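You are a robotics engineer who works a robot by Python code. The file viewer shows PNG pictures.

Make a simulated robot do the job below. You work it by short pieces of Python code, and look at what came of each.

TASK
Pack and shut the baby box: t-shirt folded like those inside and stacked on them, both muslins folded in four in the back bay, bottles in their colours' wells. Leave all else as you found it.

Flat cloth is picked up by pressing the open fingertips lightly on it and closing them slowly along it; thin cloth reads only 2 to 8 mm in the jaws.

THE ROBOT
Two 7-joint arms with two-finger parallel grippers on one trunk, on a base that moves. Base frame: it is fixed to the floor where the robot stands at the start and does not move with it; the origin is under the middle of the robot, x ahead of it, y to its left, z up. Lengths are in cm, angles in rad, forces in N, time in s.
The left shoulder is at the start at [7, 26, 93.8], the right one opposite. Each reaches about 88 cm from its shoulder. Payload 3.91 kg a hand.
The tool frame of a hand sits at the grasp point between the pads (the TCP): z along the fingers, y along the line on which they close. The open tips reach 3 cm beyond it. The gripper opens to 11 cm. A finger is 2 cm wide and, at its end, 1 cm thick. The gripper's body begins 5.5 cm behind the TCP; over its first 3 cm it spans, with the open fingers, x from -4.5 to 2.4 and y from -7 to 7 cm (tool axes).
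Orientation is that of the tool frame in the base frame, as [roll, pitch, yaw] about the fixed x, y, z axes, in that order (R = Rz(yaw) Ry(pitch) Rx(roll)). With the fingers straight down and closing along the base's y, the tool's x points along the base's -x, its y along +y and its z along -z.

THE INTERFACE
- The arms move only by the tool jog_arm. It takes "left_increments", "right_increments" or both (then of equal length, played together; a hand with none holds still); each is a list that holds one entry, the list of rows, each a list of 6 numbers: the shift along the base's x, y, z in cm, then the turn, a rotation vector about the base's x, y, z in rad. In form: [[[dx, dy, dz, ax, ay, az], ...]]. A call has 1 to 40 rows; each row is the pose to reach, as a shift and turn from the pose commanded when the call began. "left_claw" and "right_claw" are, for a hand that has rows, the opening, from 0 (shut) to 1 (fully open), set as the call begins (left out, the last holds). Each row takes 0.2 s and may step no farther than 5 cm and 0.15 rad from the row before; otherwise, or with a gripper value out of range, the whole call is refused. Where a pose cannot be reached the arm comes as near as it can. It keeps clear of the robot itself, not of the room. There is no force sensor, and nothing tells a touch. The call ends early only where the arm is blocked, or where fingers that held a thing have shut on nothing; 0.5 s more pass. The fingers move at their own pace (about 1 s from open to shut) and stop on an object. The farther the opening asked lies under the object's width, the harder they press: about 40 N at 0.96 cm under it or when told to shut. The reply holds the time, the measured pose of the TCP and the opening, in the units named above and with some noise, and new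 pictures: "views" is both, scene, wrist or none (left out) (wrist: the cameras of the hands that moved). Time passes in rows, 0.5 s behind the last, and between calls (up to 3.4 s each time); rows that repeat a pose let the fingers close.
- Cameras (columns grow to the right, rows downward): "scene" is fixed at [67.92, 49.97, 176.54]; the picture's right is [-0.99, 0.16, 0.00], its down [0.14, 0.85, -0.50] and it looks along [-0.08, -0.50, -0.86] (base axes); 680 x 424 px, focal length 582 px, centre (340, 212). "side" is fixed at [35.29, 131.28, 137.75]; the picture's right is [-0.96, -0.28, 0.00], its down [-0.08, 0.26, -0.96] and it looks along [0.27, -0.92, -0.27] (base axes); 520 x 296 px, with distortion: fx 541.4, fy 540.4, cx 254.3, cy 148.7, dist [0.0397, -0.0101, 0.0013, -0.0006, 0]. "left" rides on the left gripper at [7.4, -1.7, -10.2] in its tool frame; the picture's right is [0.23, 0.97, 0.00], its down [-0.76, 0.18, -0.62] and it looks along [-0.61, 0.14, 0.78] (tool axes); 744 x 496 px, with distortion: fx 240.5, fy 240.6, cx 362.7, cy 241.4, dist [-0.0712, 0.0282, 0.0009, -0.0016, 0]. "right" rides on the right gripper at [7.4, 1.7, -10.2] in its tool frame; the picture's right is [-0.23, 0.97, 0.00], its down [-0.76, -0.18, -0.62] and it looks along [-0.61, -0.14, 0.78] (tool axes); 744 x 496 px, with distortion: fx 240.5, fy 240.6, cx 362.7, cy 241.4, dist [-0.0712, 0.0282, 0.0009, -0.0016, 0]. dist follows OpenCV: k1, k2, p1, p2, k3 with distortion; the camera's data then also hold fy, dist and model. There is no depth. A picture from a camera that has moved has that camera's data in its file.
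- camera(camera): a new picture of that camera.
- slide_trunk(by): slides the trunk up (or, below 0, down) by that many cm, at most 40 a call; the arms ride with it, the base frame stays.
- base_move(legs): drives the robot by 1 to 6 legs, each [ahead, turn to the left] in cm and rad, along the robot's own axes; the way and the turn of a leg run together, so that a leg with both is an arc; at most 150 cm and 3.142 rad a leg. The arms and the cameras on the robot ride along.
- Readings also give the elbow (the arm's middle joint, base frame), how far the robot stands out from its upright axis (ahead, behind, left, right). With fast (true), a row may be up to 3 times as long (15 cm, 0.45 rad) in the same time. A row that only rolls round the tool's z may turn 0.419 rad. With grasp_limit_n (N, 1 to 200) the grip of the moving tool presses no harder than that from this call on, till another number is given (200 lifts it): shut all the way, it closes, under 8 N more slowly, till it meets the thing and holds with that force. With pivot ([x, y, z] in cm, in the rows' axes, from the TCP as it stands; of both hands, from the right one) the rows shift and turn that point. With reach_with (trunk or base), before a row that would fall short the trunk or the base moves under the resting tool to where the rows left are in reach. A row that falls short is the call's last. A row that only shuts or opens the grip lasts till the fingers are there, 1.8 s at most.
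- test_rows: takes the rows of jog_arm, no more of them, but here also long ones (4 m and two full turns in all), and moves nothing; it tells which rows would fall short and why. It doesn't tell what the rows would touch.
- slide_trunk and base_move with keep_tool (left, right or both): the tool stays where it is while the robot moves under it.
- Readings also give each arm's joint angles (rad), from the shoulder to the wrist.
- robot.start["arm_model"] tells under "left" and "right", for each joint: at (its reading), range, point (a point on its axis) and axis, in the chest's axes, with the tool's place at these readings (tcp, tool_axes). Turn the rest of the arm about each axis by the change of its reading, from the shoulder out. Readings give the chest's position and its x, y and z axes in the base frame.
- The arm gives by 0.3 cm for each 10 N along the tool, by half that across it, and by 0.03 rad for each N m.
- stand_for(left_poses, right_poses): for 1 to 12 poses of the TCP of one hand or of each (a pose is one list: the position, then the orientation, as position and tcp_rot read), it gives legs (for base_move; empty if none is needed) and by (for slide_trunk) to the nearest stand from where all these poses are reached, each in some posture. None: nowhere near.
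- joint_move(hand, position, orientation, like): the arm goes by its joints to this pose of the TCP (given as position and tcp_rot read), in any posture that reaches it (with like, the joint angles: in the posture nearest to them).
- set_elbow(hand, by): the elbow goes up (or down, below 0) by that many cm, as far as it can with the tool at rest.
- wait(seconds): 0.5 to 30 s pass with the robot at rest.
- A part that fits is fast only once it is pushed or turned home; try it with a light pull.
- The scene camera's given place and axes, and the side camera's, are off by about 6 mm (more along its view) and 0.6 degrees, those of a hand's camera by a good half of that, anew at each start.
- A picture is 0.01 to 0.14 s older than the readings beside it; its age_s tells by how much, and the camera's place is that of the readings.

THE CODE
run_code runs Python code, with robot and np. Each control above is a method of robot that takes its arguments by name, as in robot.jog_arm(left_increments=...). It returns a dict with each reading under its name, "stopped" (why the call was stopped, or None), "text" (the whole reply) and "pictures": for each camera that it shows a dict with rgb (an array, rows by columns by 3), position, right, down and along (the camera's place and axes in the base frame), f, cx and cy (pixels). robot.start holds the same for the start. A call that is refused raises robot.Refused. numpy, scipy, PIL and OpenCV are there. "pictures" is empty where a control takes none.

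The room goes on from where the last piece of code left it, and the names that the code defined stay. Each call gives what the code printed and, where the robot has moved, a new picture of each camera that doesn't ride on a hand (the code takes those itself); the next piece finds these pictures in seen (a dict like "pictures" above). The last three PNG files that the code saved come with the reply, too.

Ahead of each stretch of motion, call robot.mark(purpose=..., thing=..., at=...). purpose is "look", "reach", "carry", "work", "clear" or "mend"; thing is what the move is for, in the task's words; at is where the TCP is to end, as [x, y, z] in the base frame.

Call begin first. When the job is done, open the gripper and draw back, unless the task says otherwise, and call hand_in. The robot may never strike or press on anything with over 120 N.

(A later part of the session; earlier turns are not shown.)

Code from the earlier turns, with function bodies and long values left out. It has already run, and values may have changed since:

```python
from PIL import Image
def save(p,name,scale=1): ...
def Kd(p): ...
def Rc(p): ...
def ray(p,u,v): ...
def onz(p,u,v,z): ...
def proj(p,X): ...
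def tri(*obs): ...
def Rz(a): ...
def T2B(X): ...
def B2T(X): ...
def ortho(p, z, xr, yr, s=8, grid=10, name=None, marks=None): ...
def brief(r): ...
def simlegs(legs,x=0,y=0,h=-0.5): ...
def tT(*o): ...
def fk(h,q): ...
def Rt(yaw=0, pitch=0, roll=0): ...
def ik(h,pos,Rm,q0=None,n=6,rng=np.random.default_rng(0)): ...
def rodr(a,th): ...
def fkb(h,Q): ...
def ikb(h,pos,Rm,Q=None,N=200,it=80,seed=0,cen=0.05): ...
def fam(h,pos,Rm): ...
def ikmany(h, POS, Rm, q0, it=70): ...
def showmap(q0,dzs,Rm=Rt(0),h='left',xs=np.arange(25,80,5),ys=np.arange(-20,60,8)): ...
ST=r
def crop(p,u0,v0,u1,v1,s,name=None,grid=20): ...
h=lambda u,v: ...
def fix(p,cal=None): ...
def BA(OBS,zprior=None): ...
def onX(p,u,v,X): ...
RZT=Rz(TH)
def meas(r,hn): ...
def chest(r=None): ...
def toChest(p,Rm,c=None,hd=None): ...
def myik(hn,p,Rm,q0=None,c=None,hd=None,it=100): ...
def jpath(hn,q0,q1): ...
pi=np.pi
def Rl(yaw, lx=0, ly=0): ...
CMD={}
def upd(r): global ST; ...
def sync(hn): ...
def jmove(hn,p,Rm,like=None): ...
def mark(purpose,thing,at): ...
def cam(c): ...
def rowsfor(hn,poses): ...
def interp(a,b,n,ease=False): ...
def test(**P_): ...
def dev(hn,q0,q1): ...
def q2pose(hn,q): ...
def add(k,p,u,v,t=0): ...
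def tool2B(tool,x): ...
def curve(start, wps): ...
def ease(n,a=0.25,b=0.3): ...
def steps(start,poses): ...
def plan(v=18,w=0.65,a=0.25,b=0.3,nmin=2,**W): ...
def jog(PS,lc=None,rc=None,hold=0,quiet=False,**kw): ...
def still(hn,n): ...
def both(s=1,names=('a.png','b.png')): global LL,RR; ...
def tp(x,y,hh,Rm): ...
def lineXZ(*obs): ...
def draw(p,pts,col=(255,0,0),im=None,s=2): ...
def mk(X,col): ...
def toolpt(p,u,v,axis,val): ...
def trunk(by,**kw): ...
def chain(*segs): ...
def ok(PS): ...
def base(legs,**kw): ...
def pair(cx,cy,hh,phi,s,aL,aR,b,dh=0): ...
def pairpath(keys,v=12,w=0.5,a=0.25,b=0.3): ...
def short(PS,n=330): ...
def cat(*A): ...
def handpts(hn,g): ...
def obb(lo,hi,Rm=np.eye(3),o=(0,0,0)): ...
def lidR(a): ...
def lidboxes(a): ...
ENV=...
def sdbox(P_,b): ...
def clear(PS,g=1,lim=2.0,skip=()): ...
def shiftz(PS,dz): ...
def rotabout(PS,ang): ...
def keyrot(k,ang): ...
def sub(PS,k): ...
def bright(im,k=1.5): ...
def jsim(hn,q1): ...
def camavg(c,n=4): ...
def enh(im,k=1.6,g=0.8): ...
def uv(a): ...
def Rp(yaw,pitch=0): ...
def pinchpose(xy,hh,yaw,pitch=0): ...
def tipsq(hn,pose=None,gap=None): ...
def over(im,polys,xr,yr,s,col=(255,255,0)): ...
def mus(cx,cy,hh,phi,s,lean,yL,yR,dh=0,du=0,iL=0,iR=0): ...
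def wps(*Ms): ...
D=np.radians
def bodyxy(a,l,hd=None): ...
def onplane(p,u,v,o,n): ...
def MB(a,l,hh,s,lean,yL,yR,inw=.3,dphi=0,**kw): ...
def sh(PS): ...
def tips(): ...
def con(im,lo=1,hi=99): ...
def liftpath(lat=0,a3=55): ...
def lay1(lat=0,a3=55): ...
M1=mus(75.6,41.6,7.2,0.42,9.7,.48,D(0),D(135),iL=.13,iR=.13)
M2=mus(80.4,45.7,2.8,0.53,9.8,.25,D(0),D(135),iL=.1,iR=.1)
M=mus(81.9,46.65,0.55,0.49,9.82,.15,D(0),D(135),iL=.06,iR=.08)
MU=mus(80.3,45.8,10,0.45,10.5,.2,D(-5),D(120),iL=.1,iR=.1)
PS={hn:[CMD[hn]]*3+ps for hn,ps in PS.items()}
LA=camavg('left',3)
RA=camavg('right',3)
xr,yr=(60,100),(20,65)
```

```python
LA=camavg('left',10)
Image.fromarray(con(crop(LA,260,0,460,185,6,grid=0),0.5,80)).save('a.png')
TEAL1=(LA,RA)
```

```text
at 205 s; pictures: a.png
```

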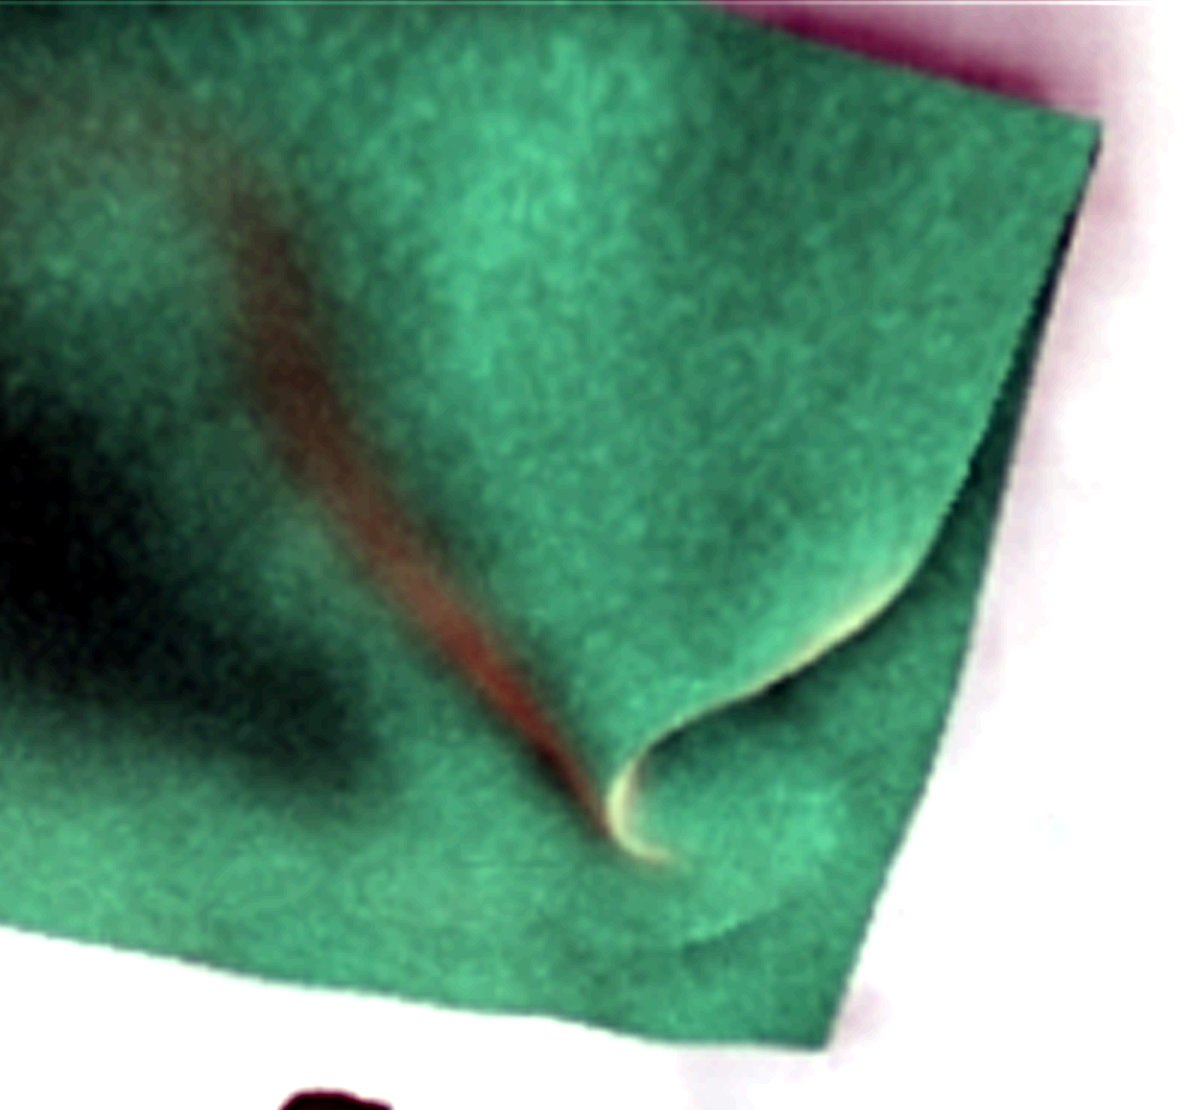

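```python
def armpts(hn,ps,q0=None):
    q=np.array(ST[hn+'_joint angles']) if q0 is None else q0;out=[];Qs=[]
    c,hd=chest()
    for p,Rm in ps:
        pc,Rc_=toChest(p,Rm);Q,e,m,pts=ikb(hn,pc,Rc_,Q=[q],it=25,cen=0.005);q=Q[0];Qs.append(q)
        out.append(pts[0]@Rz(hd).T+c)
    return np.array(out),np.array(Qs)
def armclear(hn,ps,lim=8,q0=None,keys=None):
    A,Qs=armpts(hn,ps,q0);best={}
    for i,P in enumerate(A):
        X=np.vstack([np.linspace(P[2],P[3],6),np.linspace(P[3],P[4],8),P[5],P[6]]);rad=np.r_[[6]*6,[5.5]*8,5.5,4.5]
        for k,b in ENV.items():
            d=sdbox(X,b)-rad;j=d.argmin()
            if d[j]<best.get(k,(lim,))[0]: best[k]=(round(float(d[j]),1),i+1,int(j))
    print('arm',hn,best,'elbow end',A[-1,3].round(1),'q',Qs[-1].round(2))
ctr=np.array([77.9,46.1]);PH=0.485;cp=ctr+0.6*uv(PH+pi/2)
a=pinchpose(cp,5,PH,0)
PSr=plan(v=15,w=.9,right=[pinchpose((82,40),10,D(90),0),a],left=[tp(78,62,14,Rl(D(10),.3,0)),tp(85,69,15,Rl(D(5),.25,0))])
print(len(PSr['left']),sh(PSr));clear(PSr,4)
PS=chain(dict(v=15,w=.9,right=[pinchpose((82,40),10,D(90),0),a]),dict(v=8,right=[pinchpose(cp,0,PH,0)]),
  dict(v=14,right=[tp(79,44,14,Rl(PH,.25,0.05)),tp(88,30,17,Rl(.2,.3,.15)),tp(94.3,14,15,Rl(0,.25,.3)),tp(94.3,2,8.5,Rl(0,.15,.3)),tp(94.3,-8.5,2,Rl(0,.1,.2))]))
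print(len(PS['right']),sh(PS));clear(PS,.4,lim=3);armclear('right',PS['right'])
```

```text
19 OK
clear: {}
67 r r11 the arm would meet the other arm
clear: {('right', 'lid top'): (-2.1, 65.0, (0.0, 0.0, -19.0)), ('right', 'handle'): (2.1, 67.0, (0.0, 0.0, -19.0)), ('right', 'lid panel'): (-0.1, 67.0, (0.0, 0.0, -19.0)), ('right', 'boxR'): (0.3, 67.0, (0.6, -1.1, -1.0)), ('right', 'lid hingewall'): (0.8, 67.0, (0.6, -1.1, -1.0))}
arm right {'handle': (-1.6, 67, 12), 'lid top': (-2.7, 67, 13), 'lid panel': (0.6, 67, 14), 'lid far': (5.7, 67, 14), 'lid hingewall': (7.7, 67, 15)} elbow end [ 73.5 -17.5 122.1] q [ 0.63  1.01 -1.27  1.07 -0.75  0.02  1.79]
at 205 s; pictures: scene, side
```

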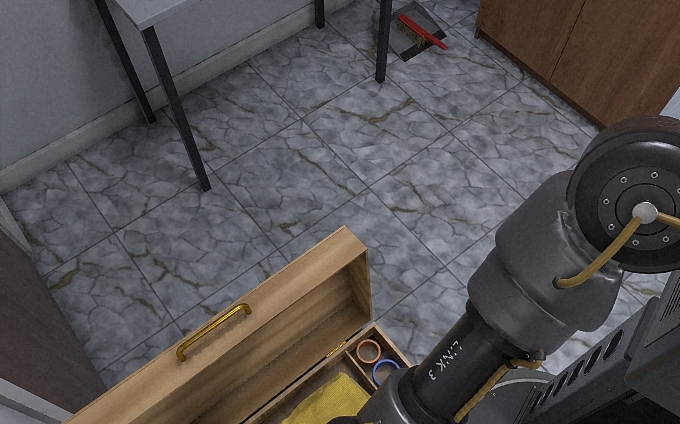

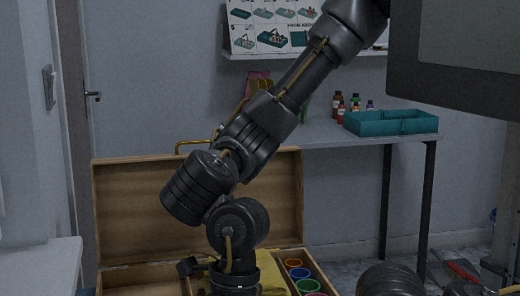

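```python
for ly,lx in ((0,.1),(-.15,.1),(-.15,.3)):
  for dh in (0,.3):
    CMD0=dict(CMD);CMD['right']=tp(79,44,14,Rl(PH,.25,0.05))
    PS=plan(v=14,right=[tp(88,30,17,Rl(.2,.3,.1)),tp(94.3,14,15,Rl(0,.25,.2)),tp(94.3,2,8.5,Rl(0,.15,.1)),tp(94.3,-7.5,2,Rl(0,lx,ly))]);CMD.update(CMD0)
    clear(PS,.4,lim=4)
    P2=rotabout(PS,dh)
    for q0 in (np.array([.6,.2,-1.,1.3,-.9,-1.,1.9]),np.array([.1,.1,-.3,1.6,0,-1.4,0.3])):
        A,Qs=armpts('right',P2['right'],q0);c,hd=chest();c0=np.r_[c[:2],0]
        A=(A-c0)@Rz(-dh).T+c0;best={}
        for i,P in enumerate(A):
            X=np.vstack([np.linspace(P[2],P[3],6),np.linspace(P[3],P[4],8),P[5],P[6]]);rad=np.r_[[6]*6,[5.5]*8,5.5,4.5]
            for k,b in ENV.items():
                d=sdbox(X,b)-rad;j=d.argmin()
                if d[j]<best.get(k,(7,))[0]: best[k]=(round(float(d[j]),1),i+1,int(j))
        print(ly,lx,'hd',round(hd-dh,2),best,A[-1,3].round(0),Qs[-1].round(2))
```

```text
clear: {('right', 'lid top'): (1.6, 30.0, (0.0, 0.0, -19.0)), ('right', 'boxR'): (1.7, 30.0, (0.6, -1.1, -1.0)), ('right', 'lid hingewall'): (2.6, 30.0, (0.6, -1.1, -1.0))}
0 0.1 hd 0.3 {'lid top': (2.3, 30, 14), 'handle': (4.6, 30, 13), 'lid panel': (6.0, 30, 14)} [ 63.   2. 104.] [ 0.21  0.19  0.68  1.26 -0.37 -1.44 -0.03]
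0 0.1 hd 0.3 {'lid top': (2.3, 30, 14), 'handle': (6.0, 30, 14), 'lid panel': (6.0, 30, 14)} [ 64.   5. 104.] [ 0.26  0.11  0.66  1.27  0.3  -1.44 -0.66]
clear: {('right', 'lid top'): (1.6, 30.0, (0.0, 0.0, -19.0)), ('right', 'boxR'): (1.7, 30.0, (0.6, -1.1, -1.0)), ('right', 'lid hingewall'): (2.6, 30.0, (0.6, -1.1, -1.0))}
0 0.1 hd 0.0 {'lid top': (-1.5, 30, 13), 'handle': (0.7, 30, 13), 'lid panel': (3.0, 30, 13), 'lid near': (5.4, 30, 5)} [ 64.  -5. 109.] [ 0.49  0.25  0.06  0.88 -0.65 -1.23  0.47]
0 0.1 hd 0.0 {'lid top': (2.3, 30, 14), 'handle': (5.8, 30, 13), 'lid panel': (6.0, 30, 14)} [ 63.  -0. 107.] [ 0.45  0.1   0.24  0.98 -0.02 -1.34 -0.23]
clear: {('right', 'boxR'): (2.2, 30.0, (0.6, -0.7, 1.0)), ('right', 'lid hingewall'): (3.2, 30.0, (0.6, -1.1, -1.0))}
-0.15 0.1 hd 0.3 {'lid top': (4.4, 30, 13), 'handle': (6.6, 30, 13)} [ 62.  -1. 104.] [ 0.14  0.26  0.42  1.3  -0.28 -1.41  0.13]
-0.15 0.1 hd 0.3 {'lid top': (5.4, 30, 14)} [ 63.   3. 104.] [ 0.19  0.17  0.41  1.29  0.38 -1.4  -0.51]
clear: {('right', 'boxR'): (2.2, 30.0, (0.6, -0.7, 1.0)), ('right', 'lid hingewall'): (3.2, 30.0, (0.6, -1.1, -1.0))}
-0.15 0.1 hd 0.0 {'lid top': (1.4, 30, 13), 'handle': (3.5, 30, 13), 'lid near': (4.9, 29, 5), 'lid panel': (6.0, 30, 13)} [ 63.  -6. 109.] [ 0.48  0.28 -0.15  0.94 -0.55 -1.25  0.56]
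-0.15 0.1 hd 0.0 {'lid top': (5.4, 30, 14)} [ 62.  -1. 107.] [ 0.43  0.14 -0.    1.    0.08 -1.33 -0.12]
clear: {('right', 'boxR'): (2.2, 30.0, (0.6, -1.1, -1.0)), ('right', 'lid hingewall'): (3.2, 30.0, (0.6, -1.1, -1.0)), ('right', 'shirt'): (3.0, 30.0, (8.2, 1.9, -11.0))}
-0.15 0.3 hd 0.3 {'lid top': (5.0, 30, 13), 'shirt': (6.7, 30, 15)} [ 57.  -1. 103.] [ 0.02  0.22  0.43  1.42 -0.23 -1.21  0.11]
-0.15 0.3 hd 0.3 {'lid top': (5.7, 28, 14), 'shirt': (6.7, 30, 15)} [ 59.   7. 103.] [ 0.14  0.03  0.6   1.42  0.28 -1.21 -0.59]
clear: {('right', 'boxR'): (2.2, 30.0, (0.6, -1.1, -1.0)), ('right', 'lid hingewall'): (3.2, 30.0, (0.6, -1.1, -1.0)), ('right', 'shirt'): (3.0, 30.0, (8.2, 1.9, -11.0))}
-0.15 0.3 hd 0.0 {'lid top': (1.4, 30, 10), 'handle': (3.6, 30, 11), 'lid near': (1.4, 30, 5), 'lid panel': (6.0, 30, 13), 'shirt': (6.7, 30, 15)} [ 59.  -8. 107.] [ 0.34  0.33 -0.22  1.15 -0.44 -1.11  0.58]
-0.15 0.3 hd 0.0 {'lid top': (5.7, 28, 14), 'shirt': (6.7, 30, 15)} [ 57.  -1. 105.] [ 0.3   0.12  0.05  1.18  0.07 -1.17 -0.14]
at 205 s; pictures: none, as the robot has not moved
```

```python
PS=plan(v=15,w=.9,right=[pinchpose((82.5,39.5),10,D(90),0),a],left=[tp(78,63,14,Rl(D(10),.3,0)),tp(86,70,15,Rl(D(0),.25,0))]);ok(PS);clear(PS,4)
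mark('reach','teal muslin: middle of the strip for the second fold',a[0])
r=jog(PS,rc=4.0)
LA=camavg('left',3);RA=camavg('right',3)
save(LA,'a.png',2);save(RA,'b.png',2)
xr,yr=(62,94),(28,64)
Image.fromarray(over(enh(ortho(RA,76.4,xr,yr,s=24,grid=5),k=1.8),tipsq('right'),xr,yr,24)).save('c.png')
```

```text
every row is in reach
clear: {}
right at [77.53 46.71 84.17] err [-0.09  0.08 -0.03] [-0.001  0.005 -0.002] gap 3.97 q [ 0.93 -0.14 -1.57  0.95 -1.24 -0.56  2.38]
left at [85.23 70.08 94.09] err [-0.03  0.08 -0.02] [-0.003 -0.003  0.006] gap 3.36 q [ 0.37 -0.08  0.14  1.53 -0.26 -1.66 -0.15]
chest z 139.83 t 210.3
at 210 s; pictures: scene, side, a.png, b.png, c.png
```

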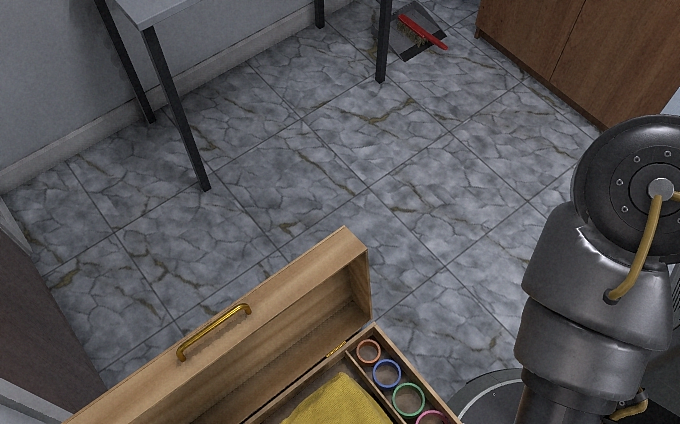

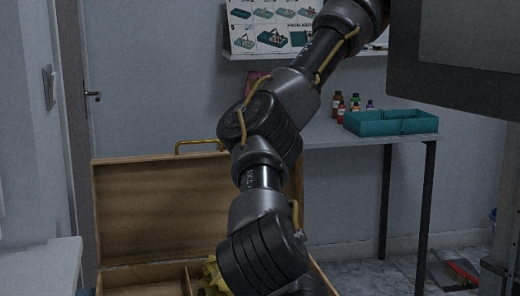

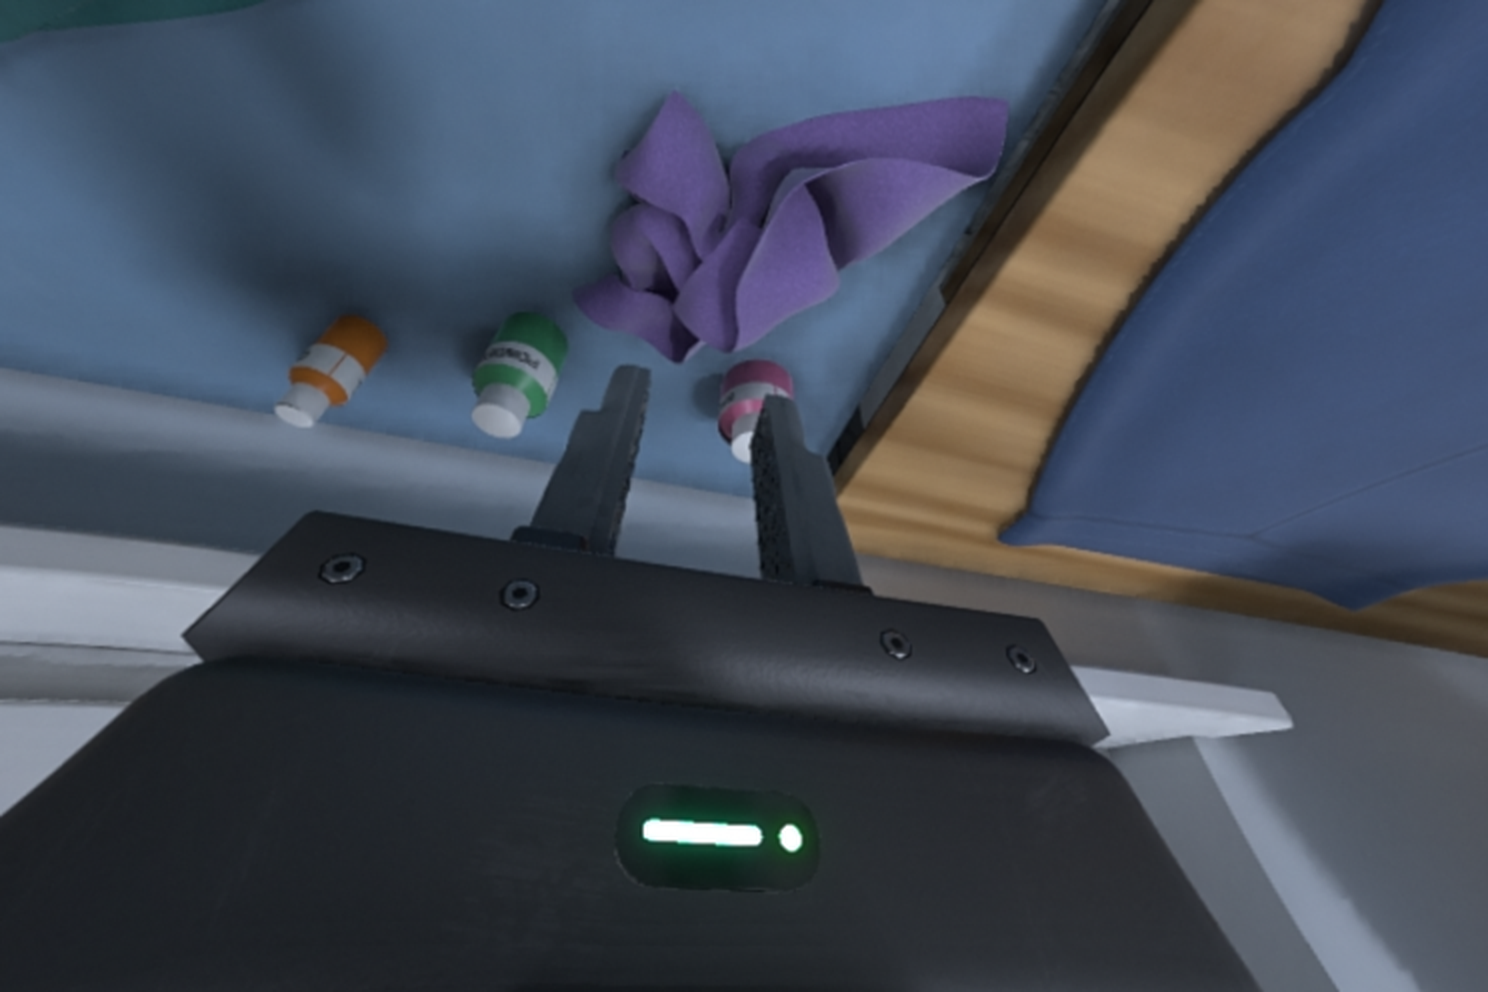

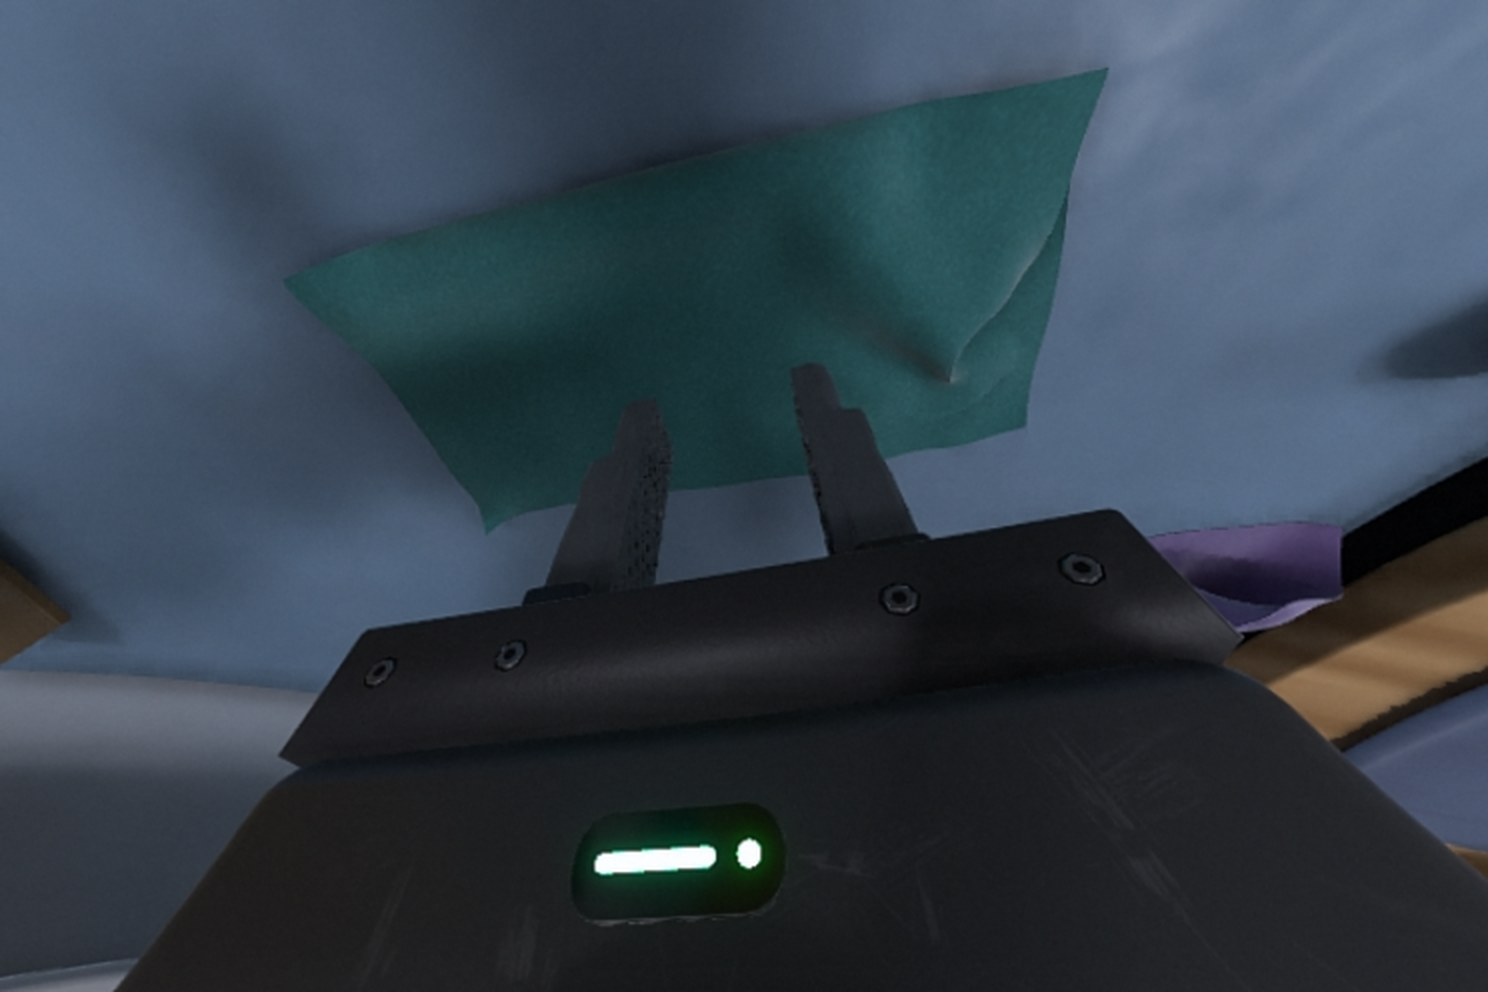

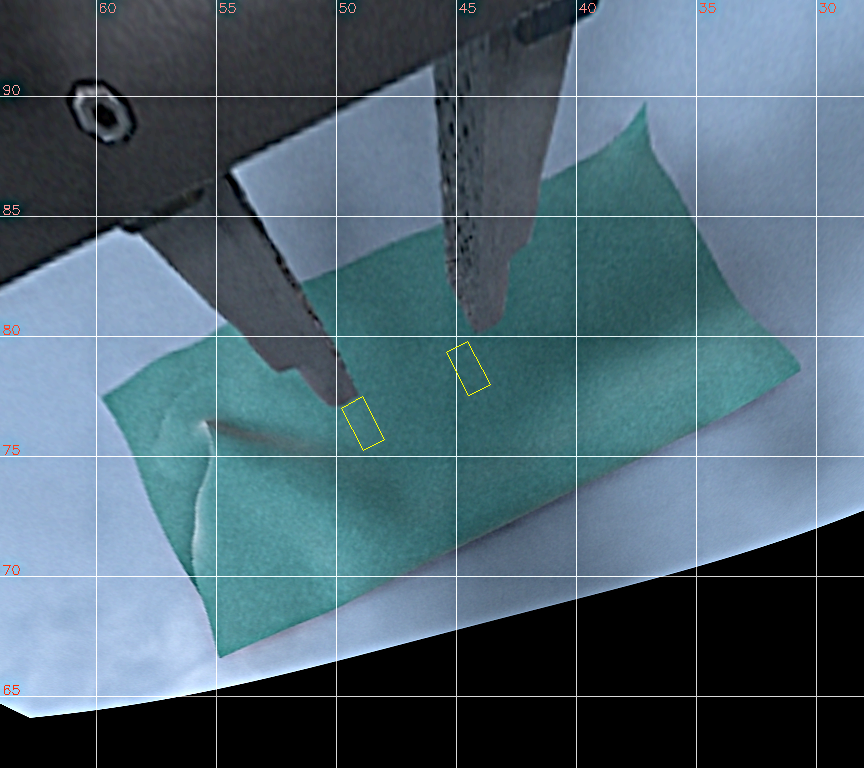

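```python
PV=[LA]
PH=0.465;cp=np.array([77.6,46.25])
tg=pinchpose(cp,-0.33,PH,0)
PS=plan(v=7,nmin=5,right=[pinchpose(cp,1.5,PH,0),tg]);ok(PS)
mark('reach','teal muslin: middle of the strip for the second fold',tg[0])
r=jog(PS)
mark('work','teal muslin: pinch the middle for the second fold',tg[0])
r=jog({'right':[CMD['right']]*14},rc=0,grasp_limit_n=7.9)
RA=camavg('right',3);save(RA,'b.png',2)
```

```text
every row is in reach
right at [77.59 46.32 79.18] err [-0.01  0.07  0.31] [ 0.003 -0.002  0.006] gap 3.97 q [ 0.87 -0.18 -1.62  0.75 -1.08 -0.52  2.22]
chest z 139.85 t 211.8
right at [77.58 46.38 79.18] err [-0.02  0.13  0.31] [-0.004  0.     0.002] gap 0.29 q [ 0.87 -0.19 -1.62  0.74 -1.08 -0.52  2.22]
chest z 139.83 t 217.4
at 217 s; pictures: scene, side, b.png
```

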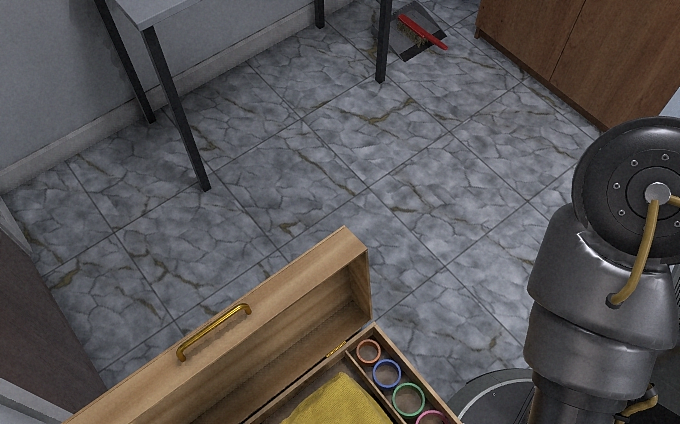

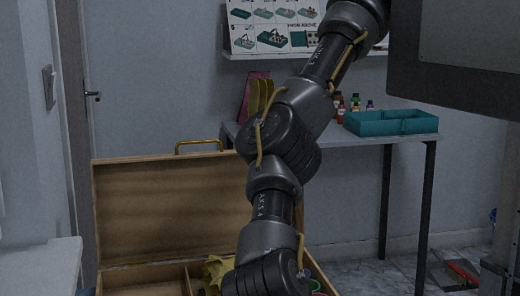

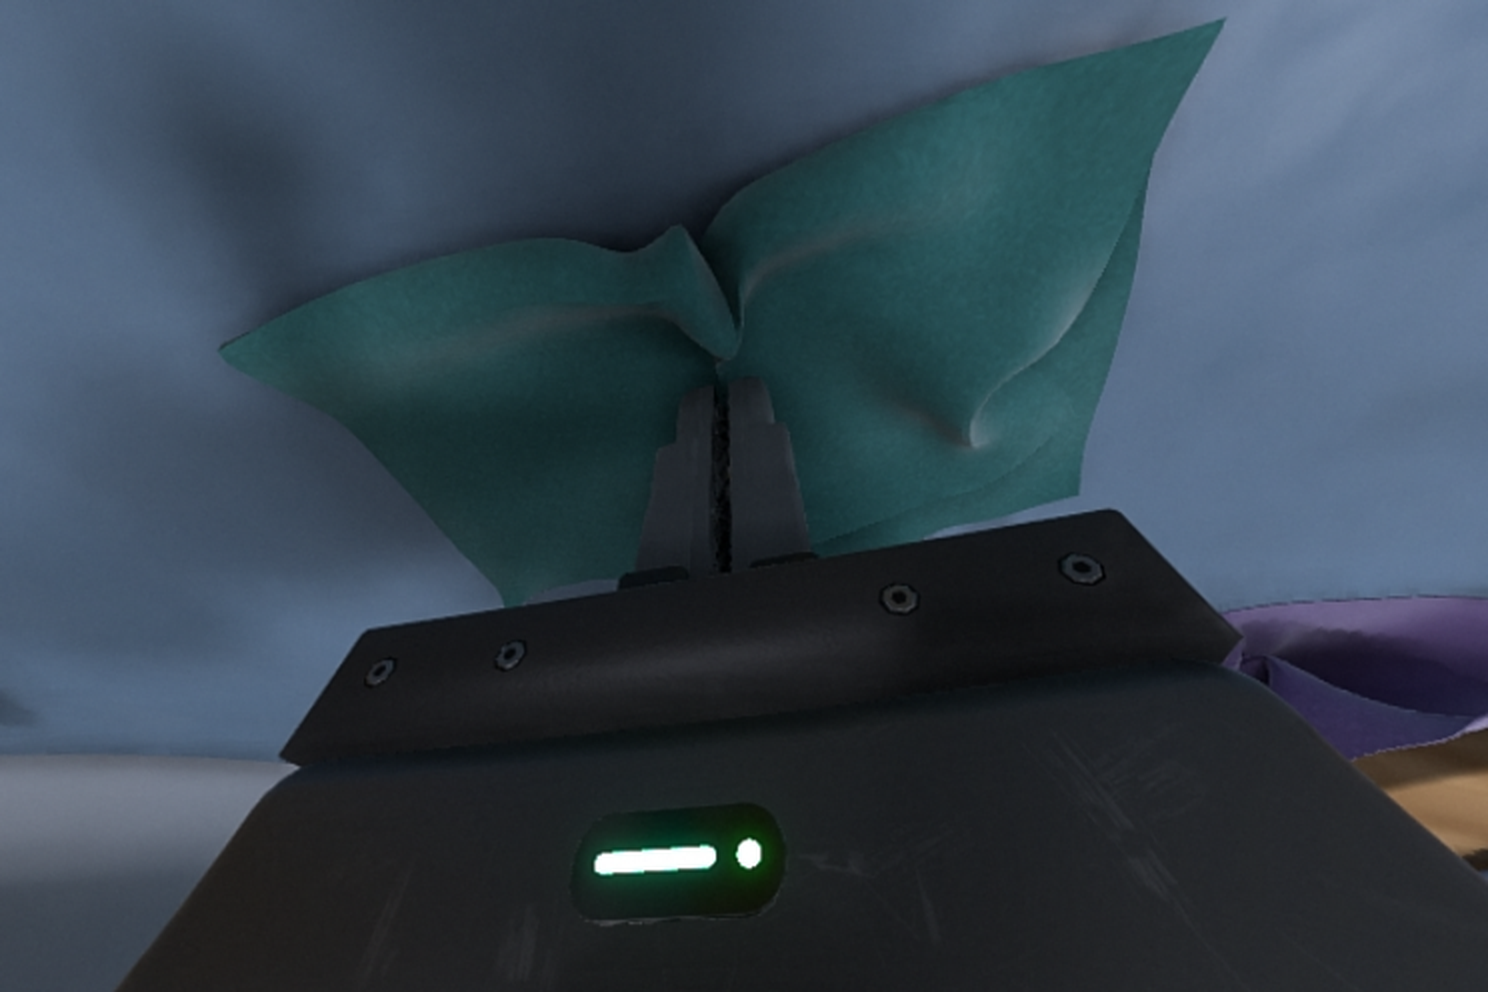

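```python
PS=plan(v=12,w=.6,right=[tp(77.8,46.0,6,Rl(PH,.03,0)),tp(80,43,13,Rl(PH-.08,.12,0)),tp(85,35,16.5,Rl(.25,.15,0))]);ok(PS)
mark('work','teal muslin: second fold, lift by the middle',PS['right'][-1][0])
r=jog(PS,rc=0,grasp_limit_n=20)
LA=camavg('left',3);RA=camavg('right',3)
save(LA,'a.png',2);save(RA,'b.png',2)
```

```text
every row is in reach
right at [84.7  35.13 95.58] err [ 0.15  0.13 -0.09] [-0.001  0.005  0.007] gap 0.19 q [ 1.18  0.22 -1.63  1.62 -1.46 -0.53  3.01]
chest z 139.84 t 220.9
at 222 s; pictures: scene, side, a.png, b.png
```

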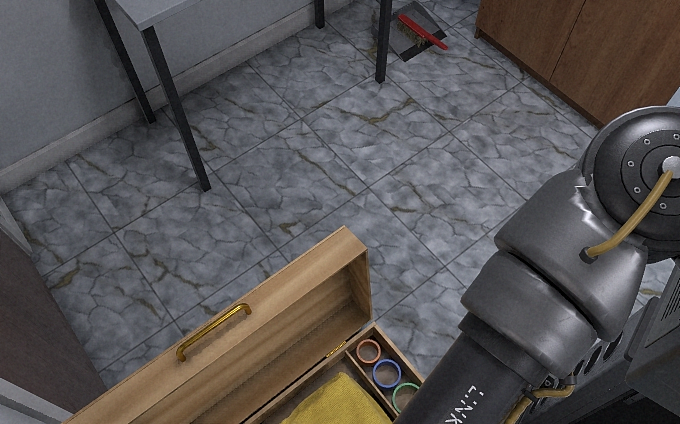

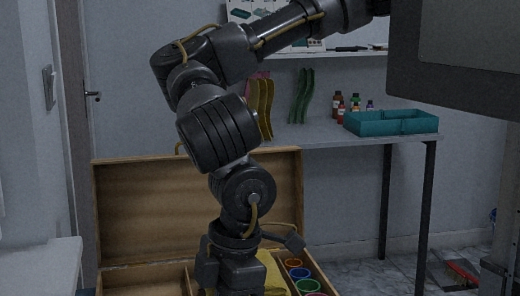

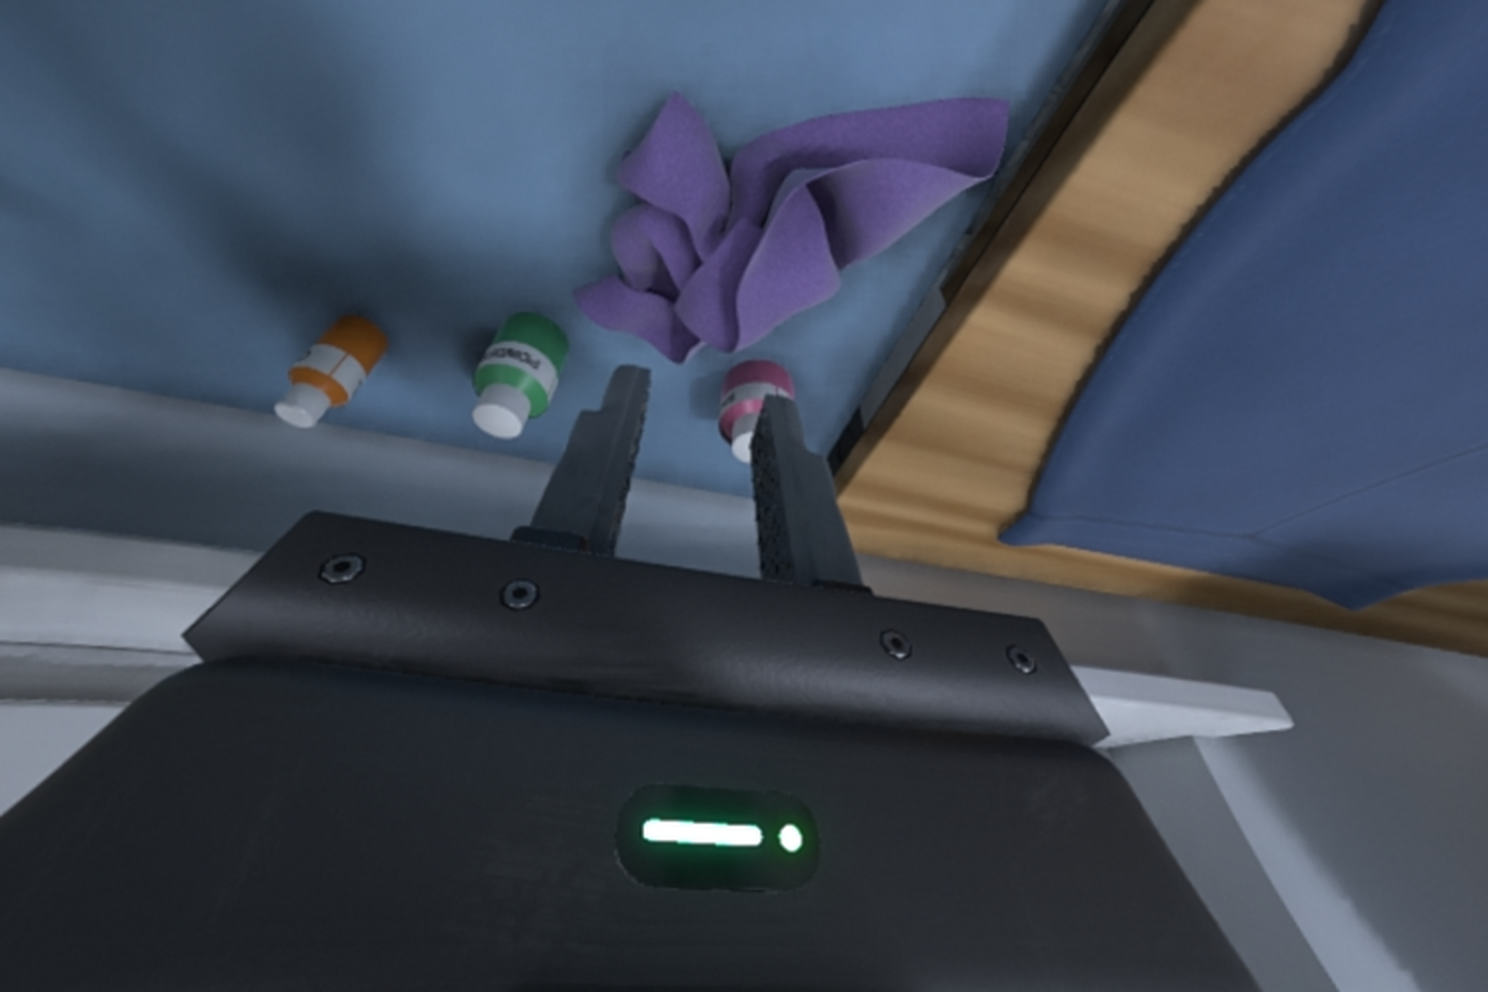

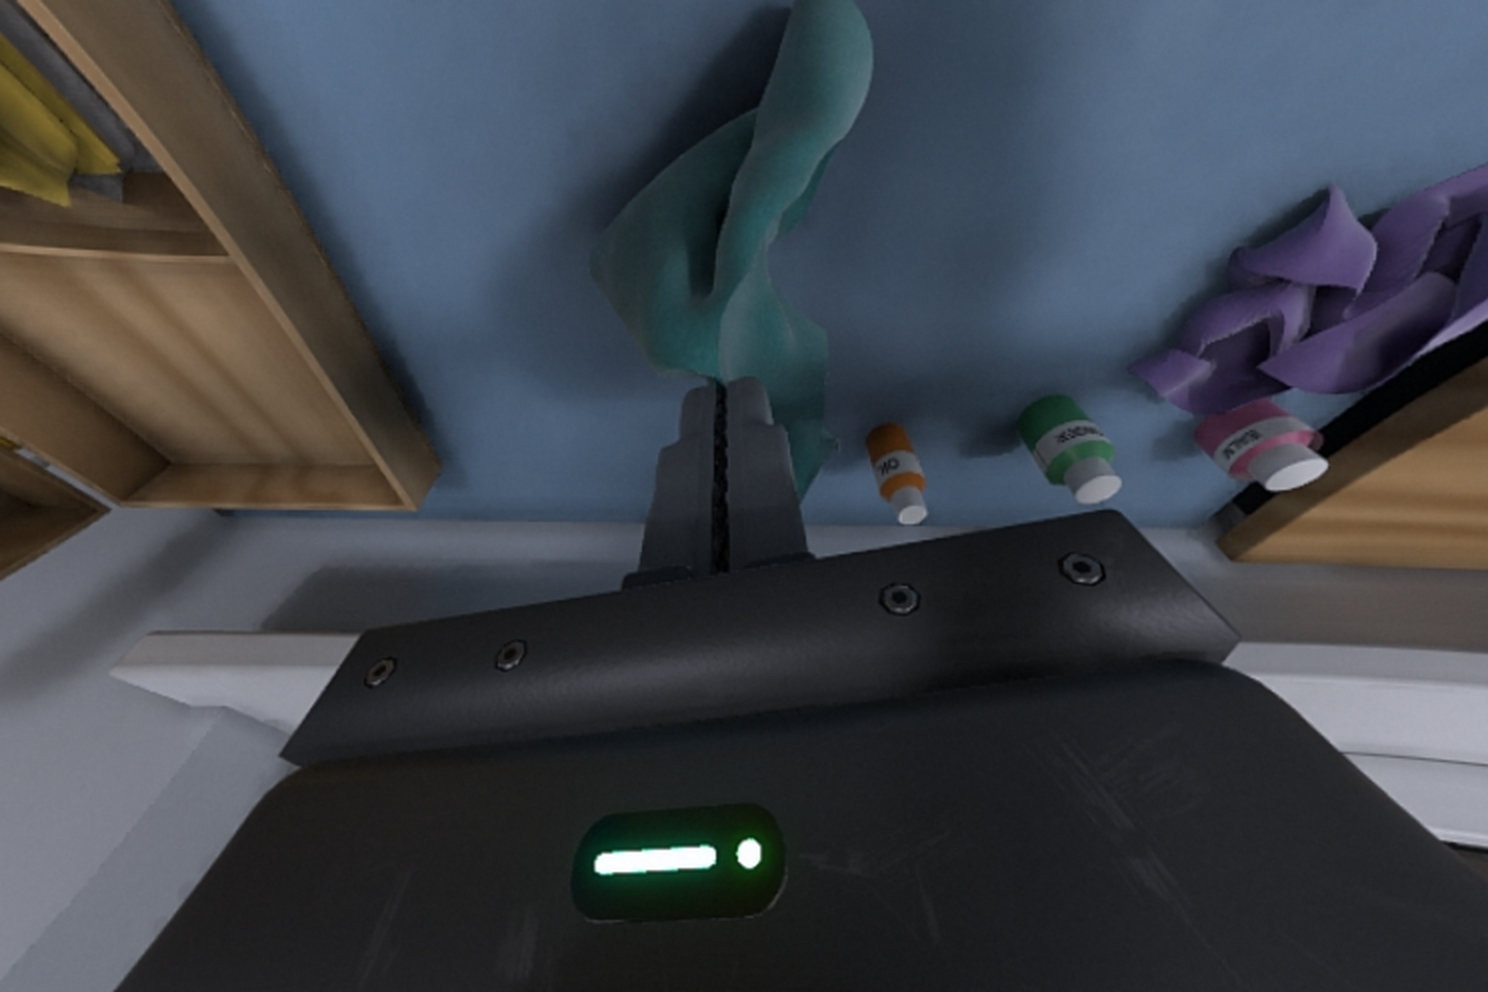

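```python
RA=camavg('right',10)
Image.fromarray(enh(crop(RA,260,0,470,270,4.5,grid=50),k=2)).save('a.png')
t=tips()[1];print(t,B2T(np.array(RA['position'])))
for nm,(u,v) in dict(top=(410,0),a=(435,35),b=(378,55),l=(296,130),f=(420,222),g=(413,165),k=(358,145)).items():
    print(nm,[B2T(onz(RA,u,v,z)).round(1) for z in (76.3,80,84,88)])
```

```text
[85.  35.  92.7] [ 76.04780529  34.57805551 103.92466204]
top [array([75.9, 38.5, 76.3]), array([75.9, 38. , 80. ]), array([76. , 37.4, 84. ]), array([76. , 36.9, 88. ])]
a [array([78.1, 41.1, 76.3]), array([77.8, 40.3, 80. ]), array([77.5, 39.3, 84. ]), array([77.2, 38.4, 88. ])]
b [array([79.7, 36.1, 76.3]), array([79.2, 35.9, 80. ]), array([78.7, 35.7, 84. ]), array([78.2, 35.5, 88. ])]
l [array([86.9, 27.3, 76.3]), array([85.5, 28.3, 80. ]), array([83.9, 29.3, 84. ]), array([82.3, 30.4, 88. ])]
f [array([100.5,  44. ,  76.3]), array([97.3, 42.8, 80. ]), array([93.7, 41.4, 84. ]), array([90.2, 40. , 88. ])]
g [array([91. , 41.3, 76.3]), array([89. , 40.4, 80. ]), array([86.8, 39.4, 84. ]), array([84.7, 38.4, 88. ])]
k [array([88.6, 34.3, 76.3]), array([86.9, 34.4, 80. ]), array([85.1, 34.4, 84. ]), array([83.3, 34.4, 88. ])]
at 222 s; pictures: a.png
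```

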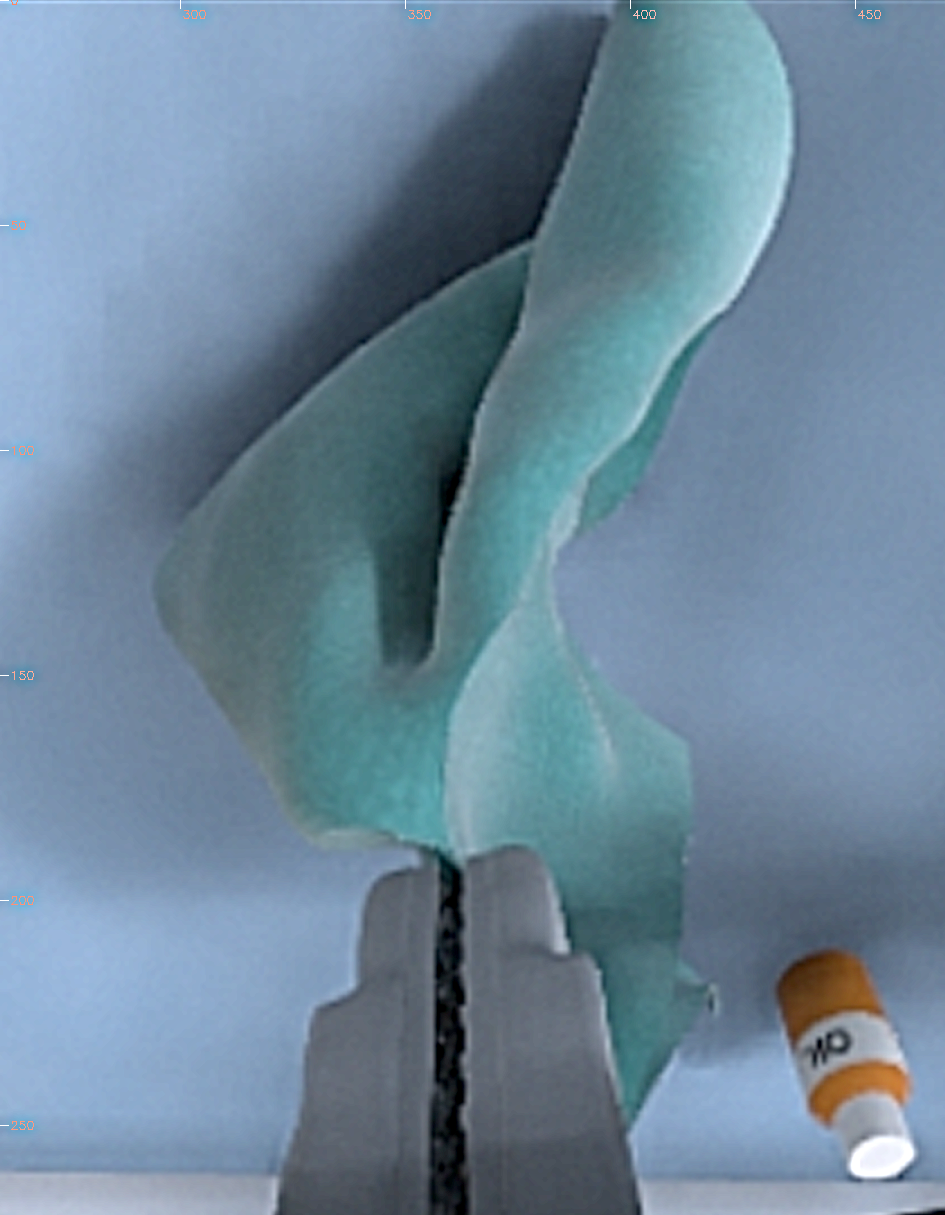

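```python
for ly,lx,hh in ((-.5,.3,17),(-.4,.4,16),(-.6,.2,16)):
    tg=tp(82,54,hh,Rl(D(-70),lx,ly))
    PS=plan(v=15,w=.8,left=[tg]);print(len(PS['left']),sh(PS));clear({**PS,'right':[CMD['right']]*len(PS['left'])},4)
```

```text
12 l r6 the arm would meet the robot's body
clear: {}
12 l r6 the arm would meet the robot's body
clear: {}
12 l r10 the arm would meet the robot's body
clear: {}
at 222 s; pictures: scene, side
```

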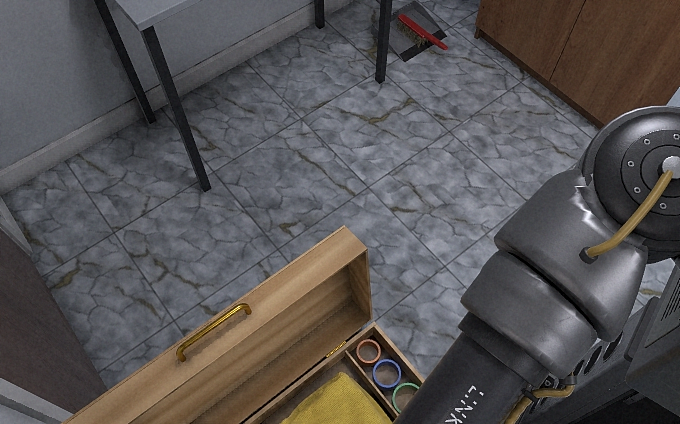

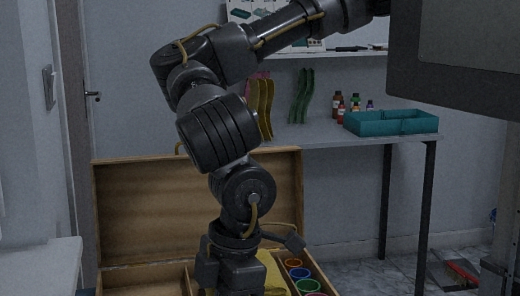

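```python
def fakecam(hn,pose,ref):
    p0,R0=ref['tool'];p,Rm=pose;q=dict(ref)
    Rd=RZT@Rm@R0.T@RZT.T
    q['position']=T2B(p)+Rd@(np.array(ref['position'])-T2B(p0))
    for k in('right','down','along'): q[k]=Rd@np.array(ref[k])
    return q
def visible(hn,uvs):
    u,v=uvs[:,0],uvs[:,1]
    if hn=='right': u=724-u
    lim=np.where(u<92,318+(92-u)*0.0+5,np.where(u<157,318-(u-92)*.95,255+(u-157)*.148))
    return (u>5)&(u<739)&(v>5)&(v<lim-4)
pts=np.array([[85,35,92],[85,35,77],[76,38,78],[93,38,82],[85,28,82]])
for x,y,hh in ((84,62,15),(80,56,14),(76,52,12),(72,50,12)):
  for yw in (-20,-40,-60):
    for lx,ly in ((.55,0),(.6,-.2),(.7,-.3)):
        tg=tp(x,y,hh,Rl(D(yw),lx,ly));U=proj(fakecam('left',tg,LA),T2B(pts));vis=visible('left',U)
        if vis.all():
            PS=plan(v=15,w=.8,left=[tp((86+x)/2,(70+y)/2,(15+hh)/2,Rl(D(yw/2),lx,ly*.2)),tg]);print(x,y,hh,yw,lx,ly,U.round(0).tolist(),len(PS['left']),sh(PS))
```

```text
84 62 15 -40 0.7 -0.3 [[148.0, 253.0], [159.0, 133.0], [33.0, 71.0], [231.0, 186.0], [128.0, 183.0]] 9 OK
80 56 14 -20 0.55 0 [[120.0, 277.0], [160.0, 141.0], [73.0, 48.0], [225.0, 212.0], [86.0, 188.0]] 7 OK
80 56 14 -20 0.6 -0.2 [[148.0, 236.0], [196.0, 112.0], [124.0, 22.0], [249.0, 186.0], [131.0, 149.0]] 7 OK
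76 52 12 -20 0.7 -0.3 [[217.0, 246.0], [253.0, 126.0], [214.0, 69.0], [295.0, 192.0], [195.0, 160.0]] 10 OK
72 50 12 -20 0.7 -0.3 [[254.0, 254.0], [284.0, 146.0], [263.0, 104.0], [317.0, 203.0], [231.0, 175.0]] 11 OK
at 222 s; pictures: scene, side
```

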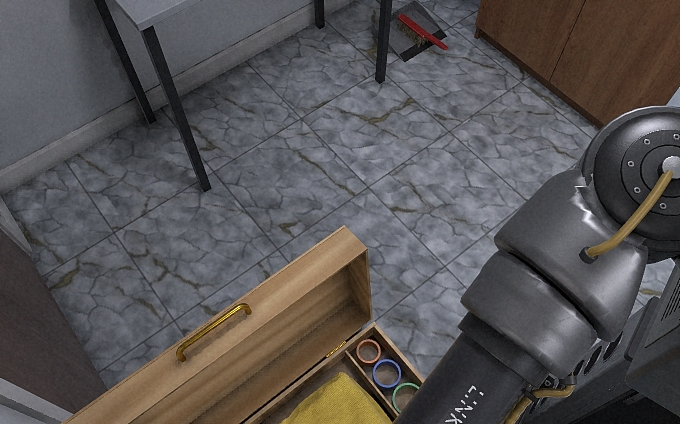

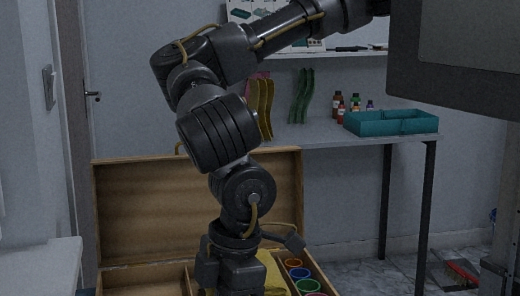

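```python
x,y,hh,yw,lx,ly=79,55,14,-25,.65,-.27
tg=tp(x,y,hh,Rl(D(yw),lx,ly))
PS=plan(v=15,w=.8,left=[tp((86+x)/2,(70+y)/2,(15+hh)/2,Rl(D(yw/2),lx,ly*.2)),tg]);ok(PS);clear(PS,3.4)
mark('look','teal muslin: see whether the fold has opened',tg[0])
r=jog(PS)
LA=camavg('left',6);Image.fromarray(enh(crop(LA,40,0,400,290,4,grid=50),k=1.9)).save('a.png')
```

```text
every row is in reach
clear: {}
left at [77.22 55.72 92.5 ] err [ 0.01 -0.02  0.01] [ 0.001 -0.003  0.004] gap 3.36 q [-0.01 -0.03  0.08  1.88 -1.08 -1.07  0.33]
chest z 139.81 t 224.6
at 225 s; pictures: scene, side, a.png
```

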